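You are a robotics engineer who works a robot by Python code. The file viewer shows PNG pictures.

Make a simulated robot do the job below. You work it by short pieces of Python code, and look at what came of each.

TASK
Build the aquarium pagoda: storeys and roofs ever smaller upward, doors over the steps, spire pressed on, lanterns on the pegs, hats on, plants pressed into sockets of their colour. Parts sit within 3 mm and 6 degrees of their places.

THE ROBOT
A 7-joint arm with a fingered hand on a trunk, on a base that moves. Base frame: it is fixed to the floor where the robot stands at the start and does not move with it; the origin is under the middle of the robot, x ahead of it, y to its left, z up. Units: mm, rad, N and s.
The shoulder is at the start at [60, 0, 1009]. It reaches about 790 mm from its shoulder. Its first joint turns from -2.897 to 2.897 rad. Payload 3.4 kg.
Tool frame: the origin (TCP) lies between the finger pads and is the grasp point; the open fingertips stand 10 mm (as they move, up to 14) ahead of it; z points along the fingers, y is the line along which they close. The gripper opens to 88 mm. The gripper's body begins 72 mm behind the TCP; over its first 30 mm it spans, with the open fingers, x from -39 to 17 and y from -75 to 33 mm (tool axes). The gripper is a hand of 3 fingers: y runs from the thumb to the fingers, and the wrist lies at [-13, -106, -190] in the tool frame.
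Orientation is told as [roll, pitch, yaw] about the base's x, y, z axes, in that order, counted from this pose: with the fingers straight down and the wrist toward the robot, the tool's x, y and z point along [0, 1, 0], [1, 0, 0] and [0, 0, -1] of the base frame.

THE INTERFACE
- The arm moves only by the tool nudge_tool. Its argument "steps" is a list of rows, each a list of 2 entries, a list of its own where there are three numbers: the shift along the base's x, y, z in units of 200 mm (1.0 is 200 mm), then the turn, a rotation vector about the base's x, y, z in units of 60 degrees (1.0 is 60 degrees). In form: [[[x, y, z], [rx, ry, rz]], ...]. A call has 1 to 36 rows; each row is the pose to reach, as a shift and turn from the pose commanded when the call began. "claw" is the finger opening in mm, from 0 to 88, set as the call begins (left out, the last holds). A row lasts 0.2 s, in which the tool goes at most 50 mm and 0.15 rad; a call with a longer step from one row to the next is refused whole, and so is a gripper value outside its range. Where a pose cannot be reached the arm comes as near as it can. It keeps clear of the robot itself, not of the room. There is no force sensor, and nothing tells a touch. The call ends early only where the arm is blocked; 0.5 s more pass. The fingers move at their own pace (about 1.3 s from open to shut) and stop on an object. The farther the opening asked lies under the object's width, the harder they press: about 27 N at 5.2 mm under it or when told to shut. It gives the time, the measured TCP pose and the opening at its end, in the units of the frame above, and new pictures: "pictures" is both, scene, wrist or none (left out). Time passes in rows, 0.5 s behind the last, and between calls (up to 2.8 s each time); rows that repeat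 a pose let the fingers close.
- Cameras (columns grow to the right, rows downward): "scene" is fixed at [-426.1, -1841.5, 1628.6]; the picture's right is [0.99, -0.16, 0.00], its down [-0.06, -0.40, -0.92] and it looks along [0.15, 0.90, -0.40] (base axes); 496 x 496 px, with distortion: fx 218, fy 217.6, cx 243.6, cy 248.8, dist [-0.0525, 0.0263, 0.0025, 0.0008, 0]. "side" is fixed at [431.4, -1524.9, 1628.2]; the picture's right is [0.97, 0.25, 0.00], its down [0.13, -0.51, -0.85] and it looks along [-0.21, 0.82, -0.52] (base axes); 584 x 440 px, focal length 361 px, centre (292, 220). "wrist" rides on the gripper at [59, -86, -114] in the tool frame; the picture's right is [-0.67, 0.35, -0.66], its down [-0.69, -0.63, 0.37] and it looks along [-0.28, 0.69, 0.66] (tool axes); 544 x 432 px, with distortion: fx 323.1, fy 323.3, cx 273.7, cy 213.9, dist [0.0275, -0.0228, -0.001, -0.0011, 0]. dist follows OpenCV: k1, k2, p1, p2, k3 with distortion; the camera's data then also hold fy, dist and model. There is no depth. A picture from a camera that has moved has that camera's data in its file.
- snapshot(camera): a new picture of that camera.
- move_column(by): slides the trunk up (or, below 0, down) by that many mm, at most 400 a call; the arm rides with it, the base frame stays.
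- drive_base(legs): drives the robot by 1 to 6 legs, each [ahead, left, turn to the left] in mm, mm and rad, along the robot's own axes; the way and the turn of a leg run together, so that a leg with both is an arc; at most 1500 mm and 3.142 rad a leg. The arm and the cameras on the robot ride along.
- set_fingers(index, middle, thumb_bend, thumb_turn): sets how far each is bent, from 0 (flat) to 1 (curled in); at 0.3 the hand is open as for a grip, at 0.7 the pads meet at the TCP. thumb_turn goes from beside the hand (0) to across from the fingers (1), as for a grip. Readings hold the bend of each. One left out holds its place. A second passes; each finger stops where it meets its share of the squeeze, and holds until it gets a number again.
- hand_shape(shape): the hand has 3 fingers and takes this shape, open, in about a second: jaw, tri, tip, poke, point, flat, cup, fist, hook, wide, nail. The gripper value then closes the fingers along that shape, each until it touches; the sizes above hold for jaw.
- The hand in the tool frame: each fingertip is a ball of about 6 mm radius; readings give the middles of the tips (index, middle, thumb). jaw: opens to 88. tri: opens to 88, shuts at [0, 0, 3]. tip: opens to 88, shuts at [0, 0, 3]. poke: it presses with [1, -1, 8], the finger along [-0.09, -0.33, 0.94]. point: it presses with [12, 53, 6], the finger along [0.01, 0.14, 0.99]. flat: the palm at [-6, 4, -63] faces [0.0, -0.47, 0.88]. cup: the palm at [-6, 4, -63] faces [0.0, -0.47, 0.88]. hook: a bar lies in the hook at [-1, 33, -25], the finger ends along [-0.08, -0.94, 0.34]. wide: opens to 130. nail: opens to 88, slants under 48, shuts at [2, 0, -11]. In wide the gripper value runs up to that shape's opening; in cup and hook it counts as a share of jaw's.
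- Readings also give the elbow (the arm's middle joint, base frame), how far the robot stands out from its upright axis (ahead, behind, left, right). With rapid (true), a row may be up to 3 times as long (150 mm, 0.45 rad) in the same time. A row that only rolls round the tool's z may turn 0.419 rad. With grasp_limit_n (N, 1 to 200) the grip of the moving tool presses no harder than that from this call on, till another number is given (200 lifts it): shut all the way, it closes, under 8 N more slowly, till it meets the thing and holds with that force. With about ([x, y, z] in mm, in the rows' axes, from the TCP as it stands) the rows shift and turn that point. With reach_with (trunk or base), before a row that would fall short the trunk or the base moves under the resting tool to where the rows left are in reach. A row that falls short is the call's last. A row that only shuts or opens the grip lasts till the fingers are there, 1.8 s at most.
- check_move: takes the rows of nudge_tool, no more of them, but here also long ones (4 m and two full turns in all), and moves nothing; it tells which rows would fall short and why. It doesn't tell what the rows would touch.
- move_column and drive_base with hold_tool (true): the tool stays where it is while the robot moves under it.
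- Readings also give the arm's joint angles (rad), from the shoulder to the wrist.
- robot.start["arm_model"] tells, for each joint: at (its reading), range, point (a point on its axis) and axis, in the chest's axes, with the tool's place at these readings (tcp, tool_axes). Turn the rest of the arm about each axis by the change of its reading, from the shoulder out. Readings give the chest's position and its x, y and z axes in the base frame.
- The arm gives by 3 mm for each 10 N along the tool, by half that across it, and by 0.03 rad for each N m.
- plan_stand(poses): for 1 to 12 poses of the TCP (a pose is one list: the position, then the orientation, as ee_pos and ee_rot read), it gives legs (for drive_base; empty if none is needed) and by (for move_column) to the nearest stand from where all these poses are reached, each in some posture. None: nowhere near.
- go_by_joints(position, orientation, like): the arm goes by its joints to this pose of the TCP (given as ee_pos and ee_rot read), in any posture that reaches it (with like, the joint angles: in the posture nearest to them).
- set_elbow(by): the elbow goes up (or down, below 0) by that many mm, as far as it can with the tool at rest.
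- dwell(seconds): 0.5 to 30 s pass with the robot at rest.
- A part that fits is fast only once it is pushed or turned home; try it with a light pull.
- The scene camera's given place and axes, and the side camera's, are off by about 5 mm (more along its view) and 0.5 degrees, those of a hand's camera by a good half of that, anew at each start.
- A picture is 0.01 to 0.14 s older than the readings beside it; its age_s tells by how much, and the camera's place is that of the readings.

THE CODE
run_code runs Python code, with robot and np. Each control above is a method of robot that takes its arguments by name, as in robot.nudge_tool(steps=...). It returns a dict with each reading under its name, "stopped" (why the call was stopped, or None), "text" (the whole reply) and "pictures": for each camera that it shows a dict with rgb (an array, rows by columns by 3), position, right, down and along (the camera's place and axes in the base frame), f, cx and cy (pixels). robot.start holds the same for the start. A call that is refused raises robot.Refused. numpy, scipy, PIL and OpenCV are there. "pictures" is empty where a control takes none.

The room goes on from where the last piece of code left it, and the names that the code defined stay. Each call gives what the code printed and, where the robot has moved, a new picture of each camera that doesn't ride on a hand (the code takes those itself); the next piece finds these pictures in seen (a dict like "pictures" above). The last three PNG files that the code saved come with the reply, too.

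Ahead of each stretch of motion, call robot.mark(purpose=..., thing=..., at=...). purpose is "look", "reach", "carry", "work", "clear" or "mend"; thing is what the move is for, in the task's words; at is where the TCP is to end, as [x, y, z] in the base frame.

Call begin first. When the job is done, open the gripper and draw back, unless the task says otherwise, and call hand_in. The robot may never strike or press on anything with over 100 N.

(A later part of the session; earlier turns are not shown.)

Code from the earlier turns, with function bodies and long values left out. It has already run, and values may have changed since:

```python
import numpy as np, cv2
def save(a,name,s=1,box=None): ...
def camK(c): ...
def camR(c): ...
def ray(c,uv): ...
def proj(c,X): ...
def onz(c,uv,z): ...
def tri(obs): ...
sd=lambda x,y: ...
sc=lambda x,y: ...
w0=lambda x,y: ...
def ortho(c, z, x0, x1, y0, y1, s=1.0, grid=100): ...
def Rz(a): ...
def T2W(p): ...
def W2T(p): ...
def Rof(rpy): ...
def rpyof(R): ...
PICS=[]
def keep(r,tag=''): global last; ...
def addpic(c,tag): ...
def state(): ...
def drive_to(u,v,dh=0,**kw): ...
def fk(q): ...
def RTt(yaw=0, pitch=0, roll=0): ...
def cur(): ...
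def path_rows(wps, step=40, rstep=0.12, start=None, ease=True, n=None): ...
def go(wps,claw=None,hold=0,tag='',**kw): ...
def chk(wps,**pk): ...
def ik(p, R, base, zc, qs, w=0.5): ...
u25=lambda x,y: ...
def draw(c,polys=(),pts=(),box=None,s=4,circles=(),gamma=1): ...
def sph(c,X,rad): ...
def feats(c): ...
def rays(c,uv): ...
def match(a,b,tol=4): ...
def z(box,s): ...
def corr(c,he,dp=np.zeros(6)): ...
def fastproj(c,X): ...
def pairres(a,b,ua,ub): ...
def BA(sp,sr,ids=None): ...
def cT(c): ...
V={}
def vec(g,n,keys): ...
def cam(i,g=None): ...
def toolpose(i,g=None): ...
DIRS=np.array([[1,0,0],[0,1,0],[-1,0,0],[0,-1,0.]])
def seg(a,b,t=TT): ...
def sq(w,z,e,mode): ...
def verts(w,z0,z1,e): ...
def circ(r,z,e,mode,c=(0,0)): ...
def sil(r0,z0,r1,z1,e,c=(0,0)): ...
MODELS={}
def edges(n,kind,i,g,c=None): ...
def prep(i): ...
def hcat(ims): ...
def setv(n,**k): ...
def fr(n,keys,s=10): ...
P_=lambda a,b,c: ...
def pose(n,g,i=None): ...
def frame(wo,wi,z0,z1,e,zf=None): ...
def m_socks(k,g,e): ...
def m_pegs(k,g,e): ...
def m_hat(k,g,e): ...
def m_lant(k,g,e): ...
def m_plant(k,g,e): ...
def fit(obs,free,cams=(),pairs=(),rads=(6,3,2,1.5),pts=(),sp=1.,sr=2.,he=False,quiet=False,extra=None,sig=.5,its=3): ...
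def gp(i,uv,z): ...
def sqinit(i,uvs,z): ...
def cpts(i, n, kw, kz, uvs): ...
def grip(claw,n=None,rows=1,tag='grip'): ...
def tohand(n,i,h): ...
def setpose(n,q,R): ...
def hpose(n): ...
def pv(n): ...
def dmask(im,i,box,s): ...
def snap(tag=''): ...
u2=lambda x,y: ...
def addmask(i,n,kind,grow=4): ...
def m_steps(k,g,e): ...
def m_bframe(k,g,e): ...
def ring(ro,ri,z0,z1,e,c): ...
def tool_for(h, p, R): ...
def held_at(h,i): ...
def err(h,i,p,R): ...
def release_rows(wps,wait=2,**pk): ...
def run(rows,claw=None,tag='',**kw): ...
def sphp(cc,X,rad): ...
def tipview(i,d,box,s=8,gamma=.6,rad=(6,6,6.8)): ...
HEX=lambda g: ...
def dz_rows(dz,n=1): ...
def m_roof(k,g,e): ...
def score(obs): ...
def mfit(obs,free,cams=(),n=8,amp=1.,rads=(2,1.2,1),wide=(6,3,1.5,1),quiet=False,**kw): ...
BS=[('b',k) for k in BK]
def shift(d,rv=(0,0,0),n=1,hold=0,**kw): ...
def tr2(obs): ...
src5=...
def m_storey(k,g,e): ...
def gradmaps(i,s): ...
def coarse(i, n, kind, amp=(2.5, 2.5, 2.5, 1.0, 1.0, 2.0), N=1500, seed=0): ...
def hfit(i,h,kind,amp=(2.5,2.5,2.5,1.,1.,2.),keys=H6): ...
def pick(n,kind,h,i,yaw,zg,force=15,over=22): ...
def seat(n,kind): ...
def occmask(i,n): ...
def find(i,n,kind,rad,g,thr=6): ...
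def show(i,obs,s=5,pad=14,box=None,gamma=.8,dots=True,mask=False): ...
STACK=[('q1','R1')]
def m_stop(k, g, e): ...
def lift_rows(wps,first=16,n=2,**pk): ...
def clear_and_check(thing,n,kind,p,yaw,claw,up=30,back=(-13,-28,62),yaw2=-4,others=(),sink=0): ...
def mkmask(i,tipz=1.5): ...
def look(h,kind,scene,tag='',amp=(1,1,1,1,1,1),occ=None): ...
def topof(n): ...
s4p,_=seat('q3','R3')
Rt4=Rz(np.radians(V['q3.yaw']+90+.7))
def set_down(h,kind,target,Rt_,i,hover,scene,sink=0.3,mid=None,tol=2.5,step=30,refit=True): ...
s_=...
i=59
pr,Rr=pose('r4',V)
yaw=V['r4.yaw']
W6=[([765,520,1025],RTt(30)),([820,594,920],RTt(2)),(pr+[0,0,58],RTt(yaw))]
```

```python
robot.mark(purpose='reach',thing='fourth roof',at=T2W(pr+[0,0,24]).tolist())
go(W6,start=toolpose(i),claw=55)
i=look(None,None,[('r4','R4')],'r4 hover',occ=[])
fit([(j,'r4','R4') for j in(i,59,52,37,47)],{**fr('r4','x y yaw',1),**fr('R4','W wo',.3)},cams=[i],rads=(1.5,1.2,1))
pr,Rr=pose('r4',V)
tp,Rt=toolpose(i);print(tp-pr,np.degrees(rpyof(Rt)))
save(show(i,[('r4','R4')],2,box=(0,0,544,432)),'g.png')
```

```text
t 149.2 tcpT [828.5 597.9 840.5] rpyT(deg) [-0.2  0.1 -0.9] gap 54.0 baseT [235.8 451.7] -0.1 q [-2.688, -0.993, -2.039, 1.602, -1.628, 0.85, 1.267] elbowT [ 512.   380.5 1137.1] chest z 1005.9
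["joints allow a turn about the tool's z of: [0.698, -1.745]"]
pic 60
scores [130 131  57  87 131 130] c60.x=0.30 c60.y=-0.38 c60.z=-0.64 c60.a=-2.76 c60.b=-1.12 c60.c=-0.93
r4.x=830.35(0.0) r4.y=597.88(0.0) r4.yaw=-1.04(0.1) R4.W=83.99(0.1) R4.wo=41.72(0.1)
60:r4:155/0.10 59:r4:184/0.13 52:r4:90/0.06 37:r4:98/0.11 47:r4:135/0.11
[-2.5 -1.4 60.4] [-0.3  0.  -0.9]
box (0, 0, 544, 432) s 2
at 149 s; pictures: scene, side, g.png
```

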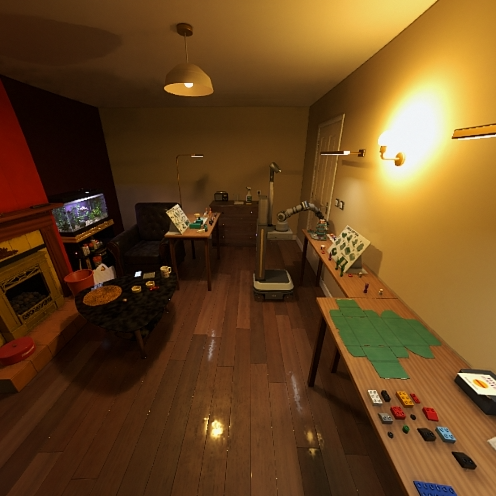

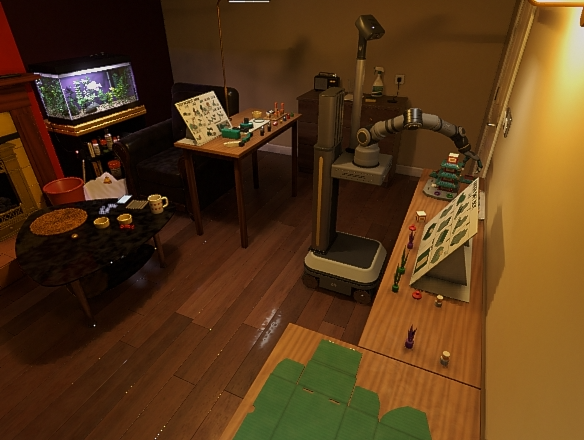

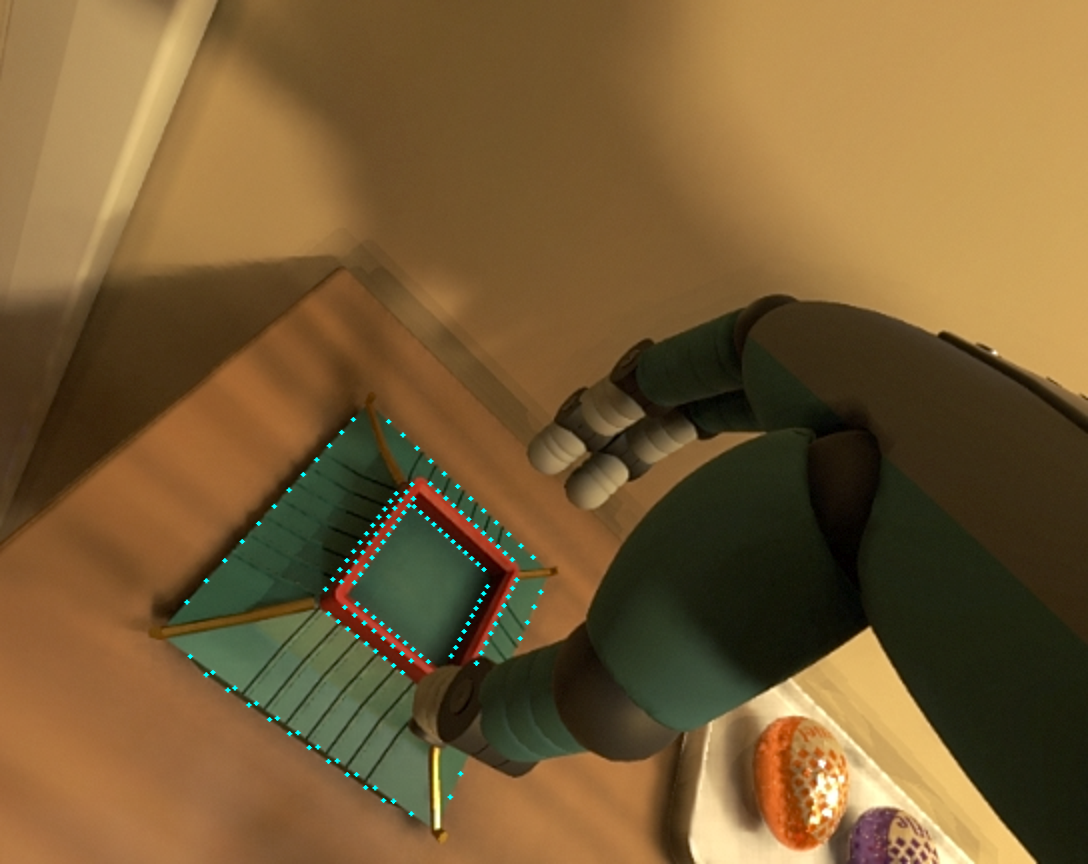

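```python
i=pick('r4','R4','H8',60,V['r4.yaw'],23.3,force=12,over=12)
V['p4.z']=V['q3.z']+V['R.zf']
t4=topof('p4')-[0,0,4.2];t4[0]-=.5;t4[1]-=.2
robot.mark(purpose='carry',thing='fourth roof',at=T2W(t4+[0,0,24]).tolist())
p,R=cur()
run(lift_rows([(p+[-2,0,70],R),([795,565,1010],RTt(-3)),([738,440,1045],RTt(-4))]))
i=look('H8','R4',BS+STACK[:5],'r4 approach')
save(show(i,[('H8','R4')]+STACK+BS,2,box=(0,0,544,432)),'f.png')
```

```text
t 150.0 tcpT [830.6 597.3 803.4] rpyT(deg) [ 0.1 -0.1 -1.3] gap 54.0 baseT [235.8 451.7] -0.1 q [-2.698, -1.108, -2.049, 1.588, -1.765, 0.852, 1.339] elbowT [ 525.   373.5 1107.5] chest z 1006.0
["joints allow a turn about the tool's z of: [0.698, -1.571]"]
t 151.4 tcpT [830.5 597.3 803.3] rpyT(deg) [ 0.1 -0.1 -1.3] gap 36.9 baseT [235.8 451.7] -0.1 q [-2.698, -1.107, -2.049, 1.59, -1.765, 0.85, 1.34] elbowT [ 525.   373.5 1107.5] chest z 1006.0
[[5.0, 23.1, 3.8], [-8.5, 23.8, 2.6], [-0.2, -24.8, 1.7]] [0.54, 0.54, 0.52, 1.0]
pic 61
H8 scores [50, 100, 100, 100] H8.x=-1.19 H8.y=1.33 H8.z=-22.99 H8.rx=0.16 H8.ry=0.04 H8.yaw=0.18
t 154.9 tcpT [ 738.3  441.6 1043.5] rpyT(deg) [-0.   0.2 -3.7] gap 35.4 baseT [235.8 451.7] -0.1 q [-1.785, -0.826, -1.25, 1.817, -1.199, 1.141, 0.761] elbowT [ 366.9  277.1 1190.4] chest z 1005.9
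pic 62
H8 scores [93, 94, 94, 94] H8.x=-1.34 H8.y=0.94 H8.z=-23.14 H8.rx=0.59 H8.ry=0.17 H8.yaw=1.04
scores [118 118 114 118 118 118] c62.x=-0.27 c62.y=0.35 c62.z=-0.33 c62.a=-0.25 c62.b=0.80 c62.c=-0.62
box (0, 0, 544, 432) s 2
at 155 s; pictures: scene, side, f.png
```

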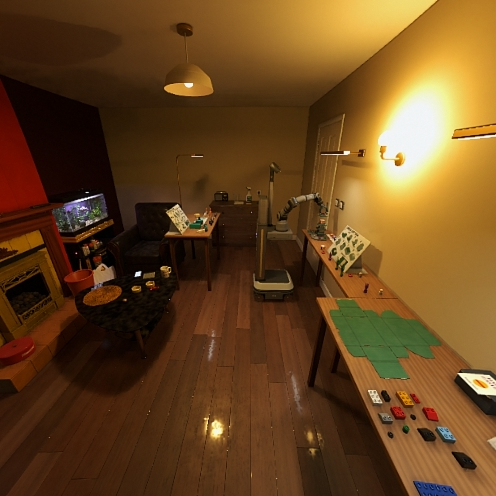

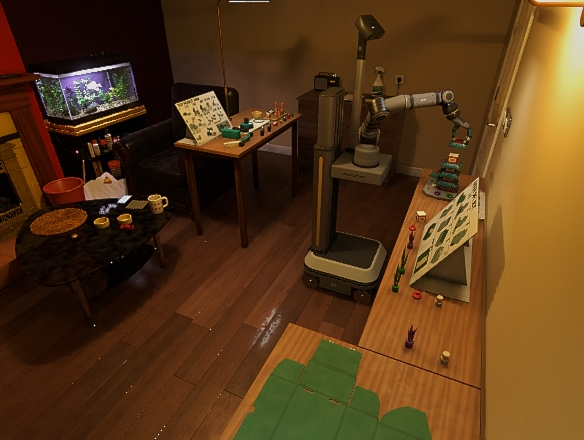

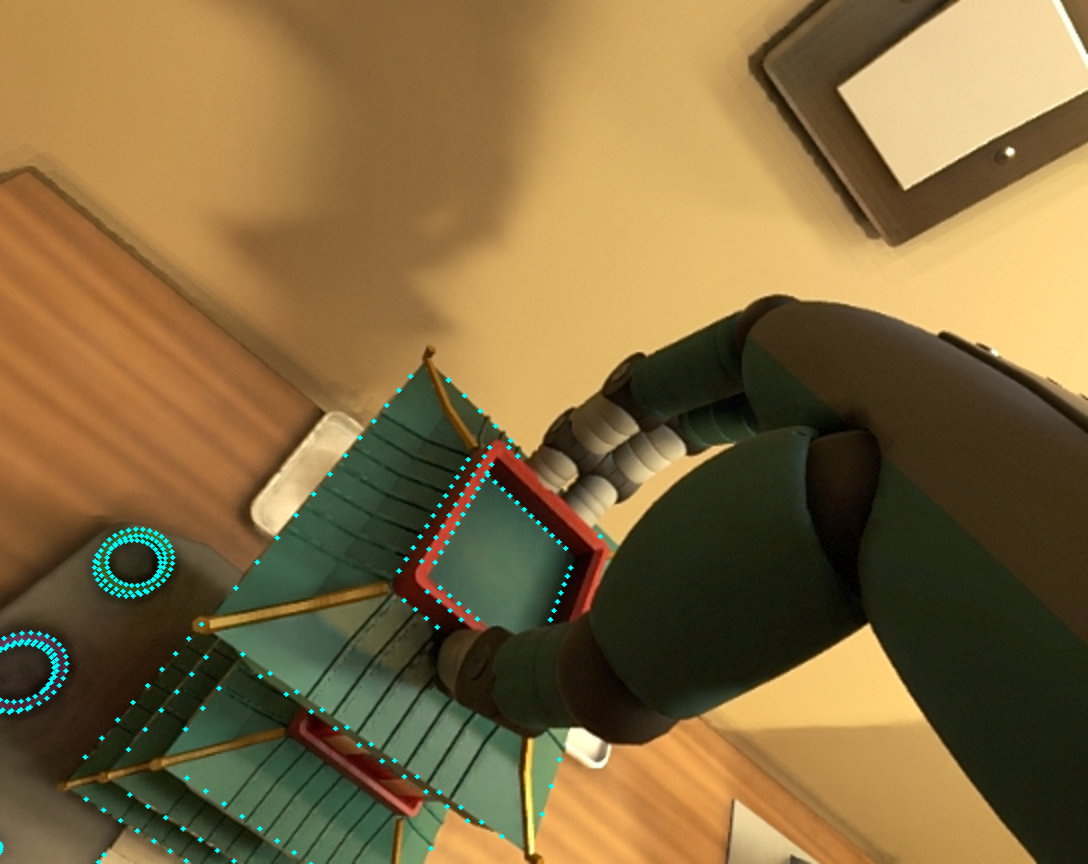

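```python
def set_down(h,kind,target,Rt_,i,hover,scene,sink=0.3,mid=None,tol=2.5,step=30):
    tg,Rg=tool_for(h,target+[0,0,hover],Rt_);d=toolpose(i)[0]-tg
    r=go([(tg+d*[.22,.22,.45],Rg),(tg,Rg)],start=toolpose(i),step=step)
    i=look(h,kind,scene,h+' hover');err(h,i,target,Rt_)
    q,_=held_at(h,i)
    if np.linalg.norm((q-target)[:2])>tol: print('OFF, not lowering');return i,False
    tg,Rg=tool_for(h,target-[0,0,sink],Rt_)
    go([(tg+[0,0,mid if mid else hover*.55],Rg),(tg,Rg)],start=toolpose(i),n=3)
    j=look(h,kind+'t' if kind[0]=='S' and kind[1].isdigit() else kind,scene,h+' down');err(h,j,target,Rt_)
    return j,True
R4_=Rz(np.radians(V['p4.yaw']+.2))
i,ok=set_down('H8','R4',t4,R4_,62,14,BS+STACK[1:6],mid=8,sink=.6)
save(show(i,[('H8','R4')]+STACK+BS,2,box=(0,100,400,432)),'f.png')
```

```text
t 156.0 tcpT [ 730.5  412.3 1012.5] rpyT(deg) [-0.1 -0.5 -5.8] gap 35.5 baseT [235.8 451.7] -0.1 q [-1.674, -0.871, -1.265, 1.932, -1.267, 1.068, 0.794] elbowT [ 349.8  259.  1183.6] chest z 1005.6
["joints allow a turn about the tool's z of: [2.094, -2.094]"]
pic 63
H8 scores [91, 92, 92, 92] H8.x=-1.33 H8.y=0.82 H8.z=-23.14 H8.rx=0.35 H8.ry=0.19 H8.yaw=0.93
scores [105 109 100 104 108 109] c63.x=0.29 c63.y=-1.44 c63.z=-0.24 c63.a=1.53 c63.b=0.89 c63.c=-0.39
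held - target [ 1.1  0.7 14.9] rot [ 0.3 -0.1 -0.4] cam corr [ 0.3 -1.4 -0.2  1.5  0.9 -0.4]
t 157.1 tcpT [729.6 410.1 997.2] rpyT(deg) [-0.7 -0.5 -5.3] gap 35.8 baseT [235.8 451.7] -0.1 q [-1.67, -0.888, -1.29, 1.972, -1.309, 1.042, 0.813] elbowT [ 346.9  259.1 1179.8] chest z 1006.2
["joints allow a turn about the tool's z of: [2.094, -2.094]"]
pic 64
H8 scores [90, 90, 90, 90] H8.x=-1.34 H8.y=1.12 H8.z=-22.91 H8.rx=0.91 H8.ry=0.49 H8.yaw=-0.78
scores [105 106  87 101 104 107] c64.x=1.02 c64.y=-0.08 c64.z=-0.35 c64.a=1.56 c64.b=1.63 c64.c=-0.26
held - target [ 0.1 -1.  -0.5] rot [ 0.3  0.1 -1.6] cam corr [ 1.  -0.1 -0.3  1.6  1.6 -0.3]
box (0, 100, 400, 432) s 2
at 157 s; pictures: scene, side, f.png
```

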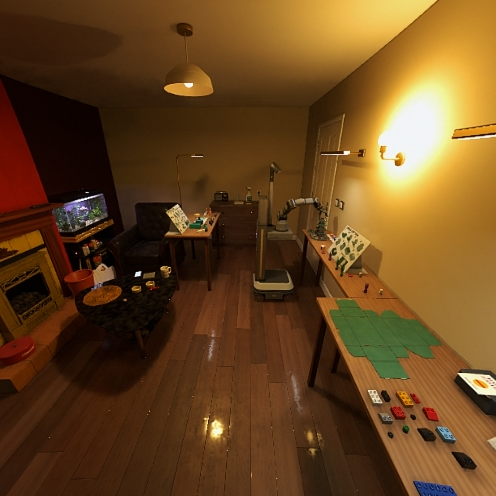

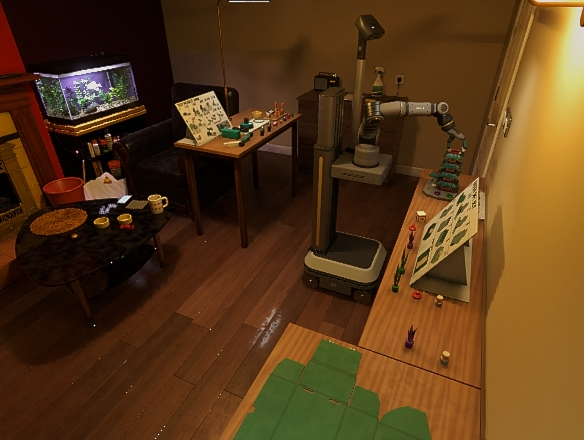

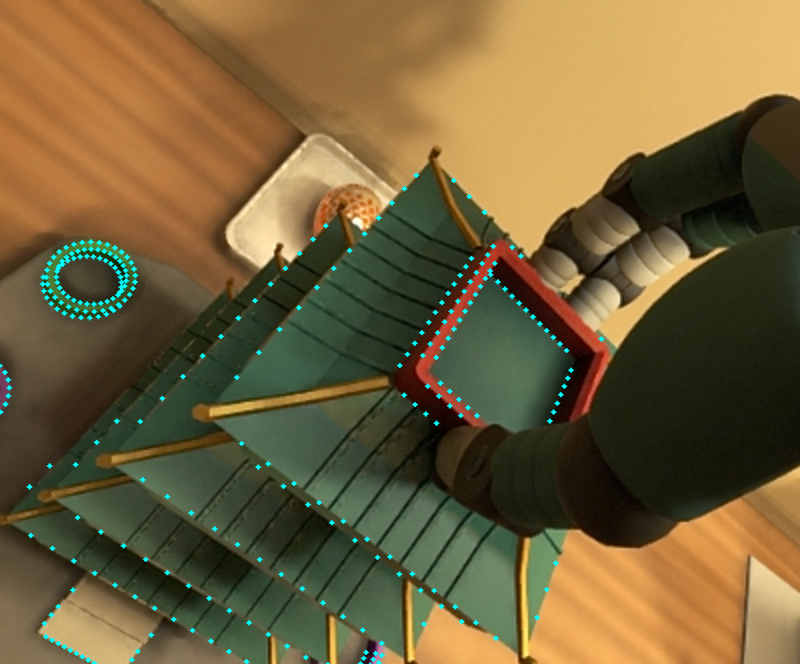

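```python
i=clear_and_check('fourth roof','q4','R4',t4+[0,-1,0],V['p4.yaw']-1.4,50,sink=0)
save(show(i,STACK+BS,2,box=(0,100,400,432)),'f.png')
ps,Rs=pose('s5',V);yaw=V['s5.yaw']
W7=[([680,230,1030],RTt(8)),([652,85,920],RTt(yaw-3)),(ps+[0,0,72],RTt(yaw))]
chk(W7+[(ps+[0,0,26],RTt(yaw))],start=toolpose(i))
```

```text
t 159.4 tcpT [ 717.5  381.9 1059.6] rpyT(deg) [ 0.1  0.  -4.3] gap 49.8 baseT [235.8 451.7] -0.1 q [-1.607, -0.916, -1.145, 1.824, -1.18, 1.196, 0.614] elbowT [ 333.5  251.7 1176.1] chest z 1005.0
pic 65
scores [146 149 150 150 150 149] c65.x=1.57 c65.y=-0.11 c65.z=0.08 c65.a=-0.65 c65.b=2.26 c65.c=0.55
q4 scores [99, 129, 129, 129] q4.x=729.38 q4.y=410.21 q4.z=974.65 q4.yaw=-6.06 q4.rx=-0.08 q4.ry=0.24
aim [728.9 409.4 975.1] -6.153849886821881
box (0, 100, 400, 432) s 2
every row is in reach
fingertips at the last pose, as now bent (base frame): [[677.0, -39.0, 804.0], [681.0, -53.0, 804.0], [618.0, -62.0, 805.0]]
at 159 s; pictures: scene, side, f.png
```

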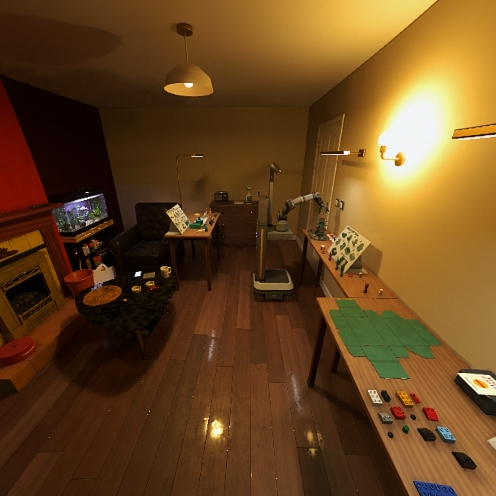

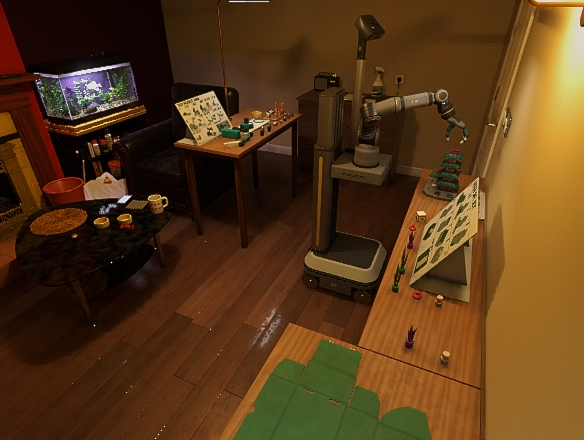

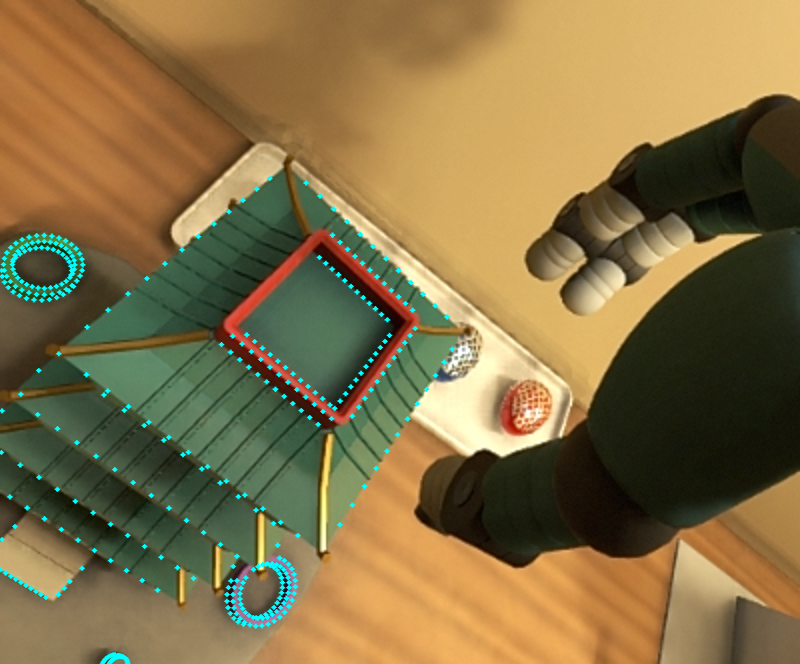

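```python
robot.mark(purpose='reach',thing='smallest storey',at=T2W(ps+[0,0,26]).tolist())
go(W7,start=toolpose(i),claw=50)
i=look(None,None,[('s5','S5')],'s5 hover',occ=[])
fit([(j,'s5','S5') for j in(i,2,9,14)],{**fr('s5','x y yaw',1),**fr('S5','w h',.3)},cams=[i],rads=(1.5,1.2,1))
ps,Rs=pose('s5',V)
tp,Rt=toolpose(i);print(tp-ps,np.degrees(rpyof(Rt)))
save(show(i,[('s5','S5')],2,box=(0,0,544,432)),'g.png')
```

```text
t 162.1 tcpT [648.3  63.  850.9] rpyT(deg) [-0.1 -0.2 26.6] gap 49.8 baseT [235.8 451.7] -0.1 q [-1.52, -1.267, -1.888, 1.129, -0.55, 1.136, -1.213] elbowT [ 316.4  198.3 1067.7] chest z 1003.8
["joints allow a turn about the tool's z of: [1.222, -0.524]"]
pic 66
scores [102 102  45 102 102 102] c66.x=-0.35 c66.y=-0.13 c66.z=0.69 c66.a=0.21 c66.b=0.72 c66.c=0.90
s5.x=650.14(0.0) s5.y=63.83(0.1) s5.yaw=26.24(0.1) S5.w=33.72(0.1) S5.h=35.83(0.1)
66:s5:118/0.10 2:s5:125/0.14 9:s5:90/0.14 14:s5:49/0.27
[-0.8 -1.9 70.1] [-0.1 -0.1 26.5]
box (0, 0, 544, 432) s 2
at 162 s; pictures: scene, side, g.png
```

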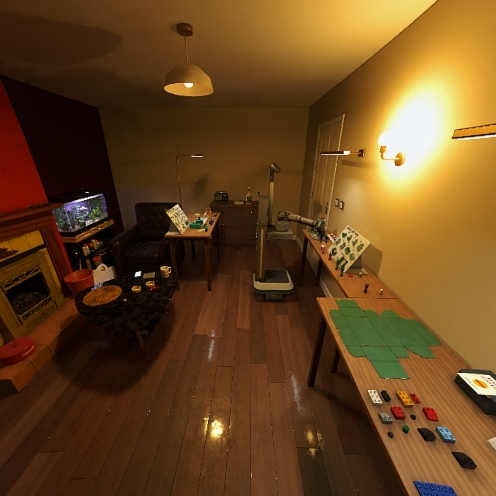

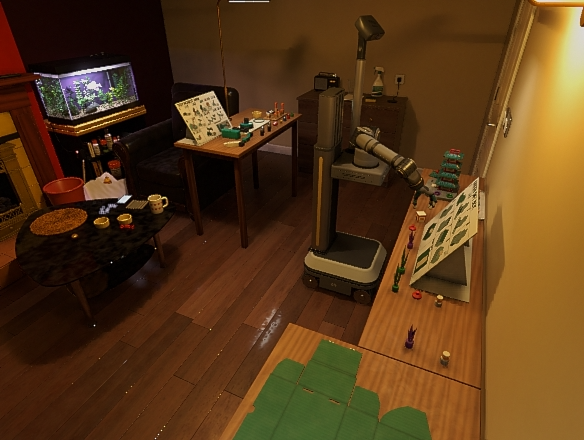

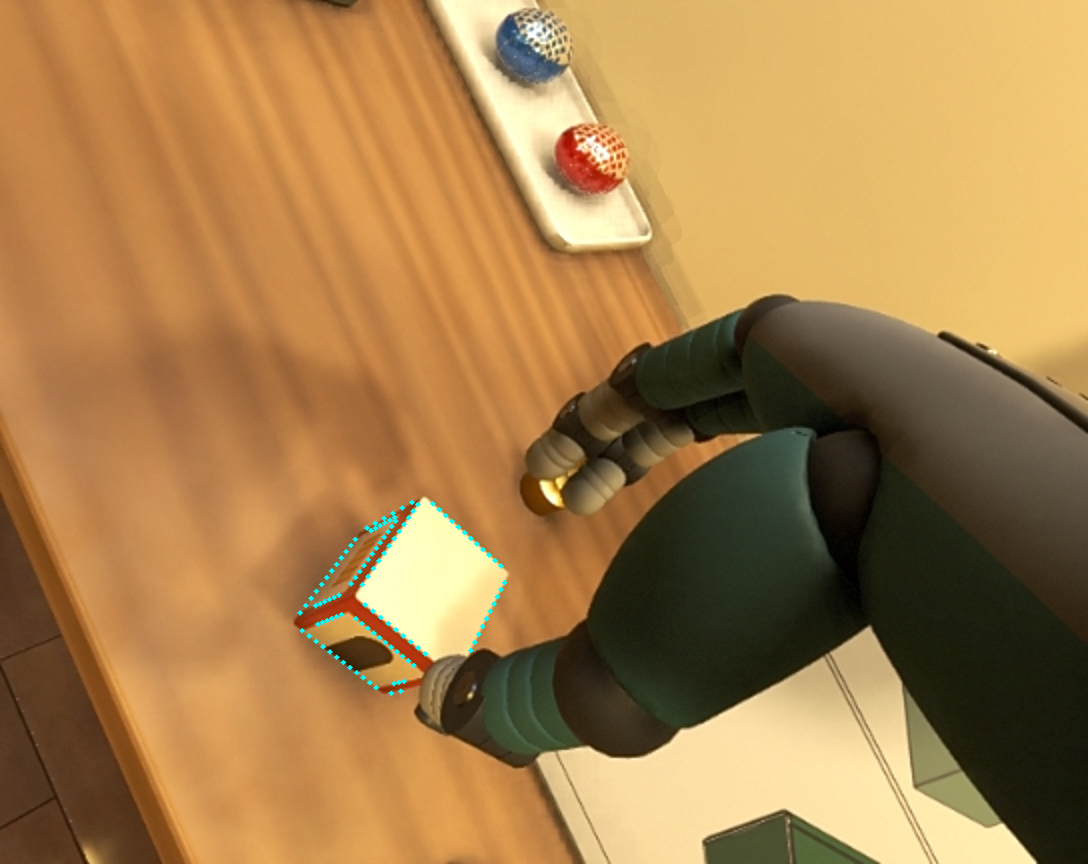

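```python
i=pick('s5','S5','H9',66,V['s5.yaw'],26)
s5p,_=seat('q4','R4');s5p[0]-=.5
robot.mark(purpose='carry',thing='smallest storey',at=T2W(s5p+[0,0,26]).tolist())
p,R=cur()
go([(p+[0,2,50],R),([670,190,1010],RTt(12)),([712,368,1072],RTt(-4))])
i=look('H9','S5',BS+STACK[:5],'s5 approach')
save(show(i,[('H9','S5')]+STACK+BS,2,box=(0,100,400,432)),'f.png')
```

```text
t 163.2 tcpT [648.6  63.4 807.6] rpyT(deg) [ 0.1  0.3 26.5] gap 49.8 baseT [235.8 451.7] -0.1 q [-1.536, -1.314, -1.976, 1.15, -0.532, 1.051, -1.265] elbowT [ 319.1  194.  1061.5] chest z 1007.9
["joints allow a turn about the tool's z of: [1.047, -0.524]"]
t 164.6 tcpT [648.6  63.3 807.6] rpyT(deg) [ 0.1  0.3 26.5] gap 29.5 baseT [235.8 451.7] -0.1 q [-1.536, -1.314, -1.974, 1.15, -0.532, 1.051, -1.264] elbowT [ 319.1  194.  1061.5] chest z 1007.9
[[5.0, 20.5, 3.5], [-8.7, 19.7, 3.2], [0.6, -21.2, 2.3]] [0.58, 0.57, 0.56, 1.0]
pic 67
H9 scores [47, 56, 56, 55] H9.x=-1.45 H9.y=-0.24 H9.z=-25.42 H9.rx=-0.01 H9.ry=-0.53 H9.yaw=-0.77
t 167.8 tcpT [ 711.7  369.9 1071.3] rpyT(deg) [ 0.2 -0.1 -4.1] gap 27.7 baseT [235.8 451.7] -0.1 q [-0.962, -0.23, -1.082, 1.799, -0.19, 0.808, -0.017] elbowT [ 295.1  396.7 1261.8] chest z 1006.7
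["joints allow a turn about the tool's z of: [2.269, -1.92]"]
pic 68
H9 scores [65, 65, 65, 65] H9.x=-0.98 H9.y=-0.39 H9.z=-26.01 H9.rx=0.20 H9.ry=-0.18 H9.yaw=-0.28
scores [293 294 230 294 294 294] c68.x=1.37 c68.y=0.24 c68.z=-0.07 c68.a=-2.64 c68.b=2.81 c68.c=0.57
box (0, 100, 400, 432) s 2
at 168 s; pictures: scene, side, f.png
```

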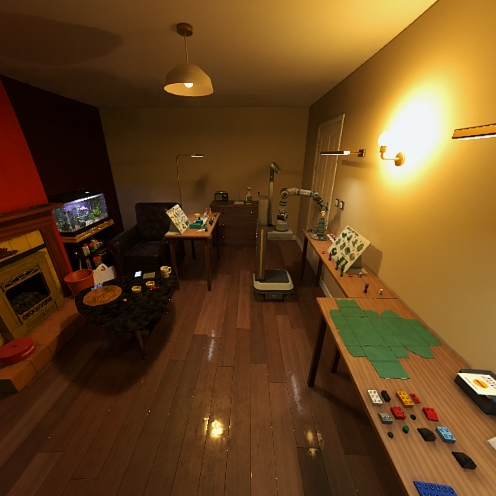

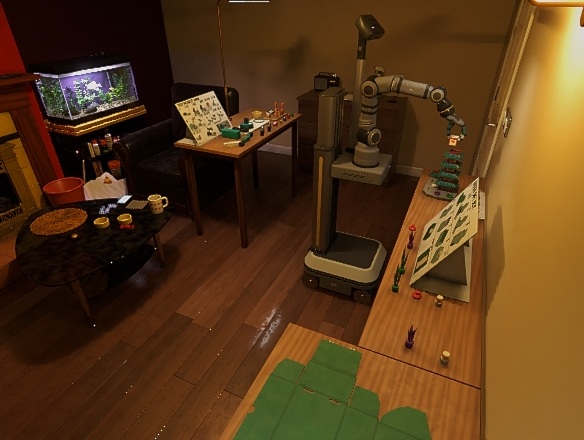

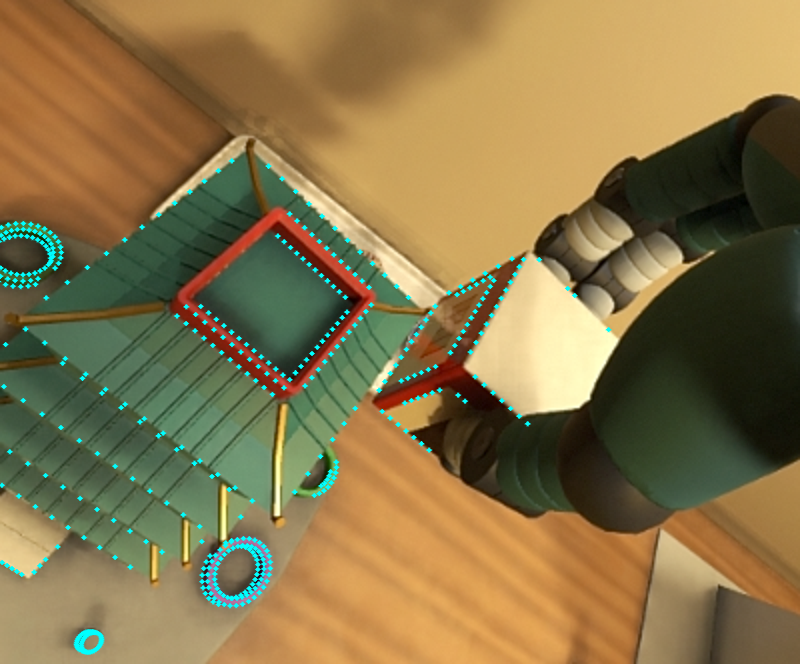

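```python
Rt5=Rz(np.radians(V['q4.yaw']+1.2))
i,ok=set_down('H9','S5',s5p,Rt5,68,18,BS+STACK[:6],sink=.4)
save(show(i,[('H9','S5t')]+STACK+BS,3,box=(0,130,400,432),dots=False),'f.png')
```

```text
t 169.0 tcpT [ 728.   411.  1034.9] rpyT(deg) [-0.2 -0.2 -4.6] gap 27.7 baseT [235.8 451.7] -0.1 q [-0.977, -0.117, -1.045, 1.88, -0.152, 0.675, 0.07] elbowT [ 311.2  420.4 1268.3] chest z 1006.7
["joints allow a turn about the tool's z of: [2.269, -0.175]"]
pic 69
H9 scores [67, 67, 67, 67] H9.x=-1.23 H9.y=-0.21 H9.z=-25.85 H9.rx=0.39 H9.ry=-0.00 H9.yaw=-0.33
scores [177 177 133 131 178 177] c69.x=0.76 c69.y=0.36 c69.z=-0.83 c69.a=-3.79 c69.b=2.86 c69.c=-1.27
held - target [-0.8  0.5 18.2] rot [ 0.  -0.  -0.1] cam corr [ 0.8  0.4 -0.8 -3.8  2.9 -1.3]
t 170.0 tcpT [ 728.9  410.8 1017.8] rpyT(deg) [-0.2 -0.3 -4.6] gap 28.1 baseT [235.8 451.7] -0.1 q [-0.979, -0.093, -1.065, 1.922, -0.113, 0.616, 0.042] elbowT [ 316.7  426.9 1267.2] chest z 1006.7
["joints allow a turn about the tool's z of: [2.269, -0.175]"]
pic 70
H9 scores [49, 49, 49, 49] H9.x=-0.67 H9.y=-0.43 H9.z=-26.27 H9.rx=0.36 H9.ry=-0.35 H9.yaw=-0.25
scores [114 137 110 114 137 137] c70.x=1.45 c70.y=-0.47 c70.z=0.03 c70.a=0.00 c70.b=2.62 c70.c=-1.26
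held - target [ 0.5 -0.5  0.6] rot [ 0.  -0.4 -0.1] cam corr [ 1.4 -0.5  0.   0.   2.6 -1.3]
box (0, 130, 400, 432) s 3
at 170 s; pictures: scene, side, f.png
```

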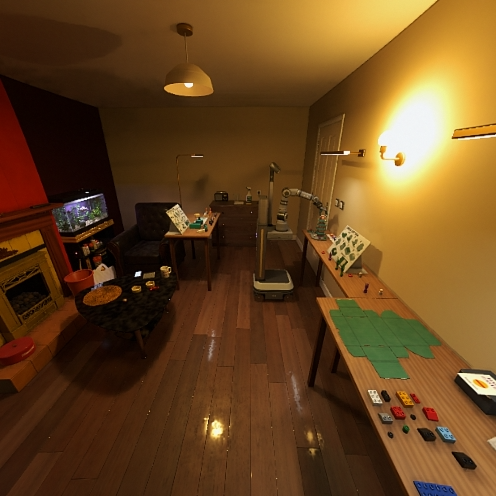

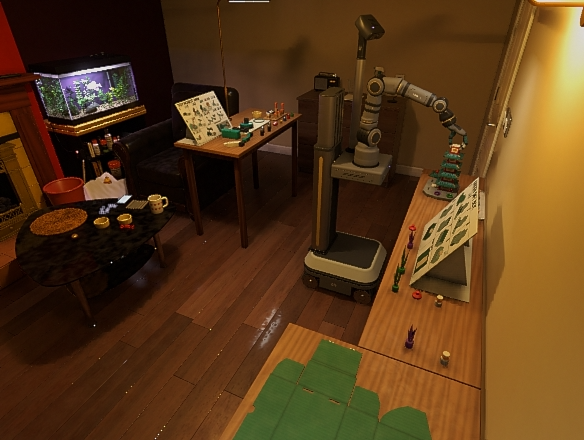

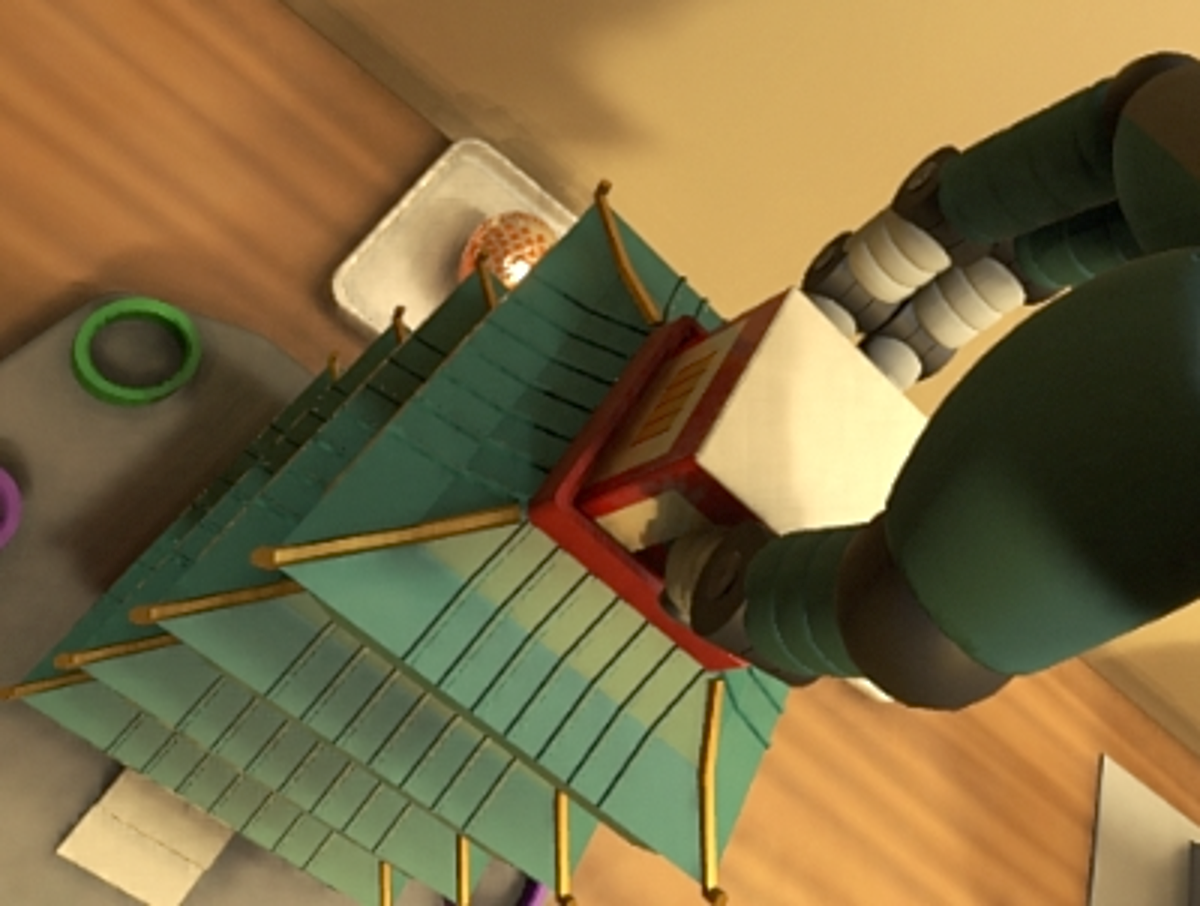

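```python
i=clear_and_check('smallest storey','p5','S5t',s5p,V['q4.yaw']+1.2,46,back=(-8,4,52),yaw2=-5,sink=.5)
save(show(i,STACK+BS,2,box=(0,100,400,432)),'f.png')
def m_top(k,g,e):
    W=g['R5.W'];t=g['R.t'];w=g['R5.wo'];zt=g['R5.zt'];zb=g['R5.zb']
    Eb=sq(W-g['R.dW'],0,e,'front')
    for j in range(4):
        P,T,v=Eb[j];d=e-P.mean(0);v=v&((d@DIRS[j])/d[2]>.22);v[[0,-1]]=False;Eb[j]=(P,T,v)
    Et=sq(W,t,e,'all')
    for j in range(4):
        P,T,v=Et[j];hid=np.zeros(len(P),bool)
        for zz in(zb,zt,(zb+zt)/2): Q=P+(e-P)*((zz-t)/(e[2]-t));hid|=np.abs(Q[:,:2]).max(1)<w/2+1.5
        Et[j]=(P,T,v&~hid)
    return Et+Eb+sq(w,zt,e,'all')+sq(w,zb,e,'front')+verts(w,zb,zt,e)
MODELS['R5']=m_top
zz=V['T.z']+5
print(sqinit(59,[u2(x,y+120) for x,y in[(172,122),(283,202),(222,286),(86,203)]],zz))
fA=z((0,130),3)
print('cube',tr2([(59,u2(196,158+120)),(58,fA(568,23))]),tr2([(59,u2(236,183+120)),(58,fA(609,69))]),'peg',tr2([(59,u2(212,175+120)),(58,fA(580,49)),(0,w0(332,268))]))
save(hcat([draw(PICS[59],box=(35,110,155,215),s=7),draw(PICS[56],box=(130,80,250,190),s=7)]),'g.png')
```

```text
t 172.2 tcpT [ 720.8  414.5 1068.9] rpyT(deg) [-0.5  0.3 -5.2] gap 45.1 baseT [235.8 451.7] -0.1 q [-0.941, -0.168, -0.963, 1.799, -0.222, 0.803, 0.131] elbowT [ 305.2  414.6 1267.5] chest z 1006.7
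pic 71
scores [149 166 151 149 166 166] c71.x=1.59 c71.y=-0.13 c71.z=0.02 c71.a=-1.45 c71.b=1.73 c71.c=0.12
p5 scores [62, 71, 71, 71] p5.x=730.04 p5.y=409.44 p5.z=990.18 p5.yaw=-5.94 p5.rx=0.20 p5.ry=-0.36
aim [728.9 410.2 990.7] -4.8565079445064585
box (0, 100, 400, 432) s 2
(np.float64(675.9453408383102), np.float64(600.4857554779222), np.float64(-13.64975934915795), np.float64(74.53828108092722))
cube (array([666.3, 615.6, 805.1]), [0.1, 0.1]) (array([688.7, 609.8, 807.2]), [0.3, 0.3]) peg (array([675.4, 599.4, 816. ]), [1.5, 0.6, 0.9])
at 172 s; pictures: scene, side, f.png, g.png
```

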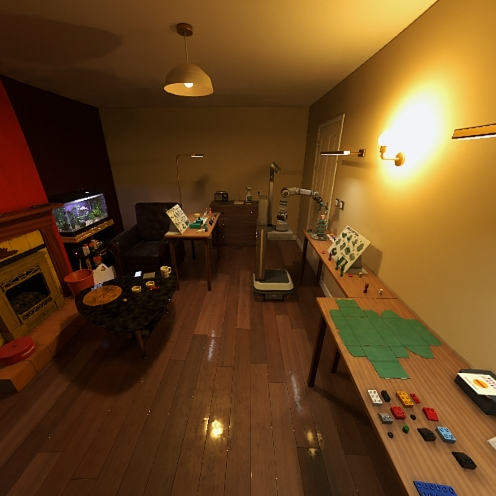

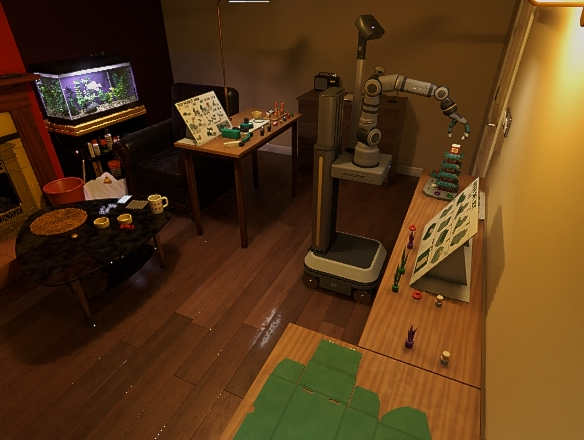

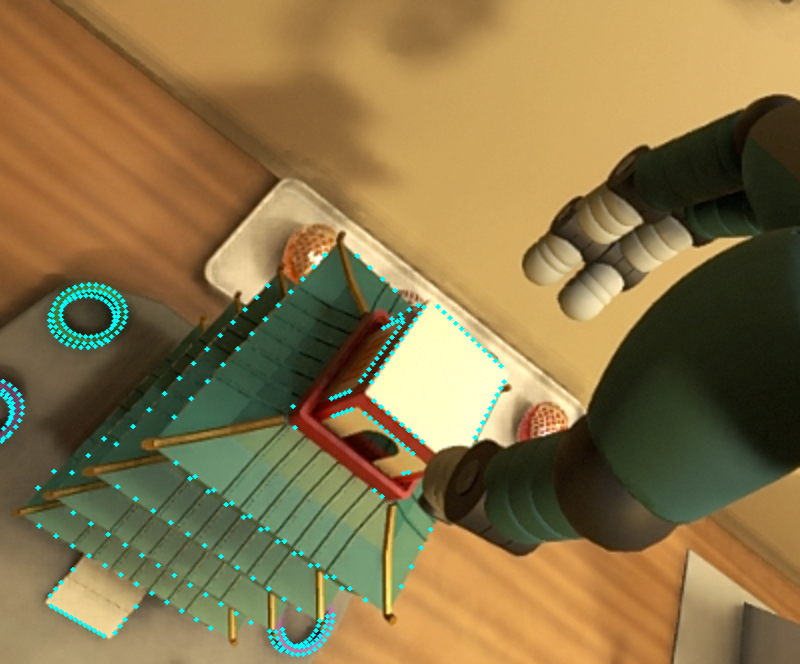

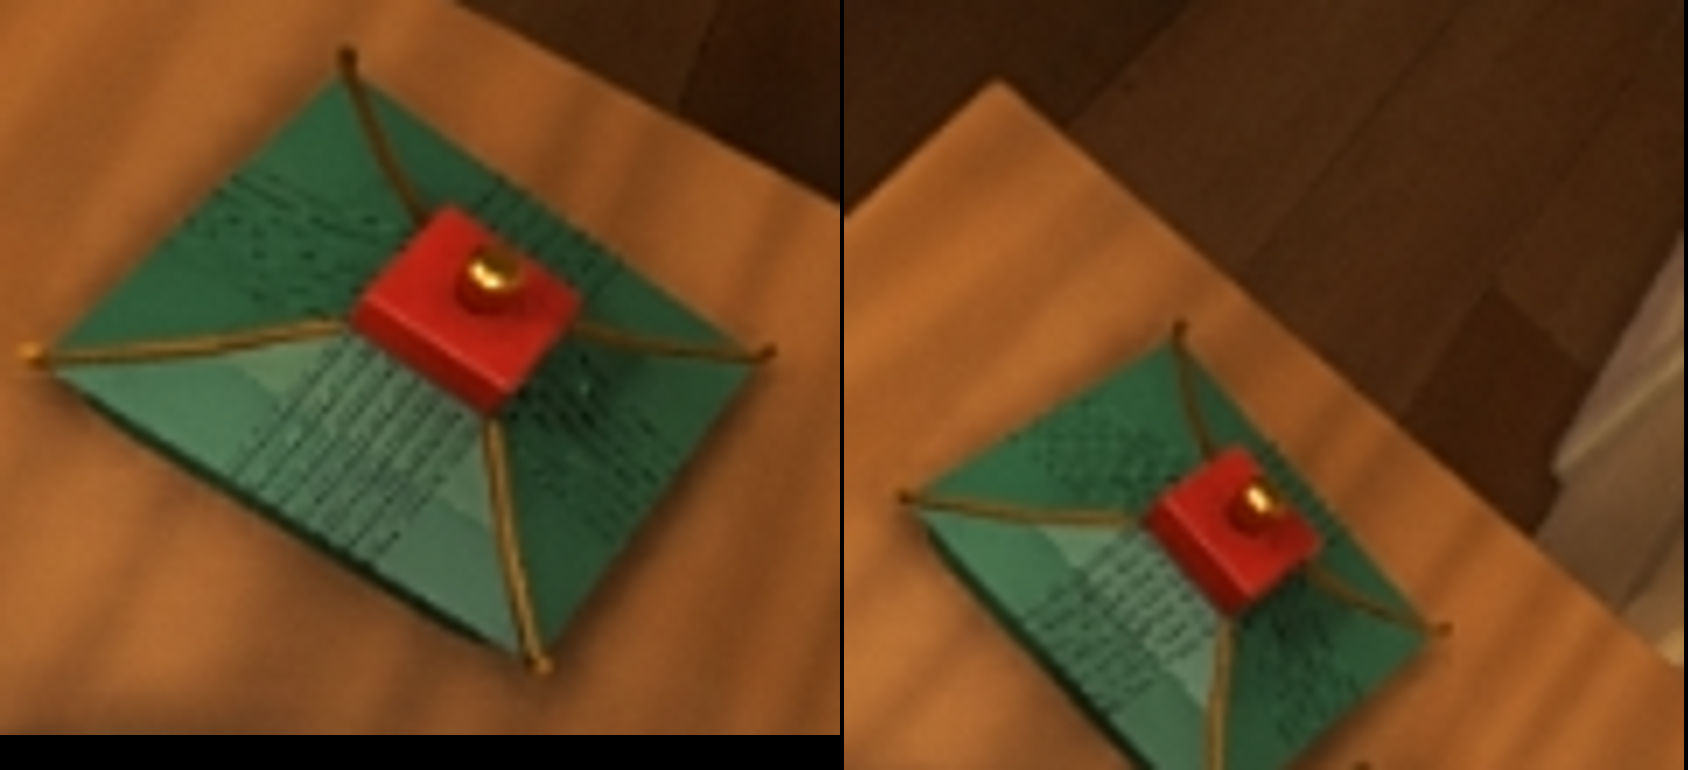

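```python
setv('r5',x=676,y=600.5,yaw=-13.6);setv('R5',W=76,wo=23,zt=26,zb=16.5)
fit([(j,'r5','R5') for j in(0,42,47,56,58,59)],{**fr('r5','x y yaw',2),**fr('R5','W wo zt zb',2)},rads=(3,2,1.2,1))
pr,Rr=pose('r5',V);yaw=V['r5.yaw']
robot.mark(purpose='reach',thing='top roof',at=T2W(pr+[0,0,25]).tolist())
W8=[([700,530,1050],RTt(-8)),([678,598,930],RTt(yaw)),(pr+[0,0,62],RTt(yaw))]
chk(W8+[(pr+[0,0,24],RTt(yaw))],start=toolpose(i))
```

```text
r5.x=675.91(0.0) r5.y=600.02(0.1) r5.yaw=-13.36(0.1) R5.W=77.96(0.1) R5.wo=24.08(0.1) R5.zt=25.11(0.1) R5.zb=16.55(0.1)
0:r5:148/0.14 42:r5:130/0.13 47:r5:130/0.21 56:r5:130/0.10 58:r5:131/0.22 59:r5:130/0.11
every row is in reach
fingertips at the last pose, as now bent (base frame): [[799.0, 465.0, 802.0], [794.0, 452.0, 802.0], [743.0, 484.0, 802.0]]
at 172 s; pictures: scene, side
```

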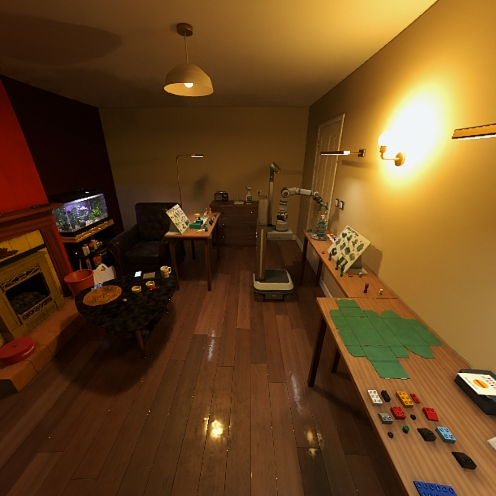

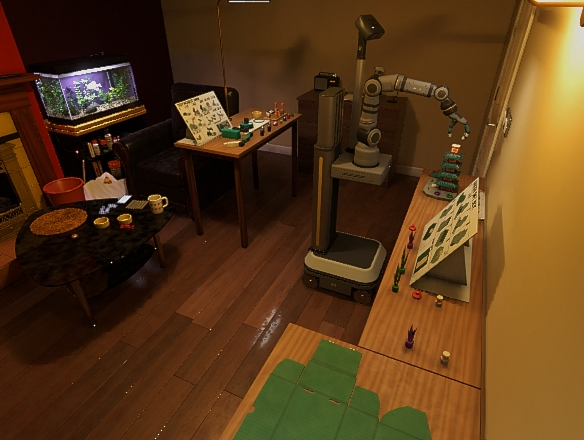

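```python
go(W8,start=toolpose(i),claw=38)
i=look(None,None,[('r5','R5')],'r5 hover',occ=[])
fit([(j,'r5','R5') for j in(i,0,42,47,56,58,59)],{**fr('r5','x y yaw',1),**fr('R5','W wo zt zb',.5)},cams=[i],rads=(1.5,1.2,1))
pr,Rr=pose('r5',V)
tp,Rt=toolpose(i);print(tp-pr,np.degrees(rpyof(Rt)))
save(show(i,[('r5','R5')],5),'g.png')
```

```text
t 174.7 tcpT [674.1 603.4 841.8] rpyT(deg) [  0.3  -0.1 -13.2] gap 37.6 baseT [235.8 451.7] -0.1 q [-1.047, 0.272, -0.539, 2.22, -0.984, 0.361, 1.672] elbowT [ 358.7  526.3 1249.7] chest z 1006.6
["joints allow a turn about the tool's z of: [2.967, -0.349]"]
pic 72
scores [67 79 35 57 79 79] c72.x=-0.19 c72.y=-0.98 c72.z=-0.46 c72.a=-2.90 c72.b=-1.53 c72.c=-0.92
r5.x=675.89(0.0) r5.y=599.98(0.1) r5.yaw=-13.34(0.1) R5.W=77.98(0.1) R5.wo=23.89(0.1) R5.zt=25.25(0.1) R5.zb=16.52(0.1)
72:r5:114/0.17 0:r5:150/0.16 42:r5:130/0.15 47:r5:130/0.22 56:r5:130/0.13 58:r5:132/0.23 59:r5:130/0.13
[-1.3  2.  61.2] [  0.1  -0.1 -13.2]
box (92, 206, 282, 416) s 5
at 175 s; pictures: scene, side, g.png
```

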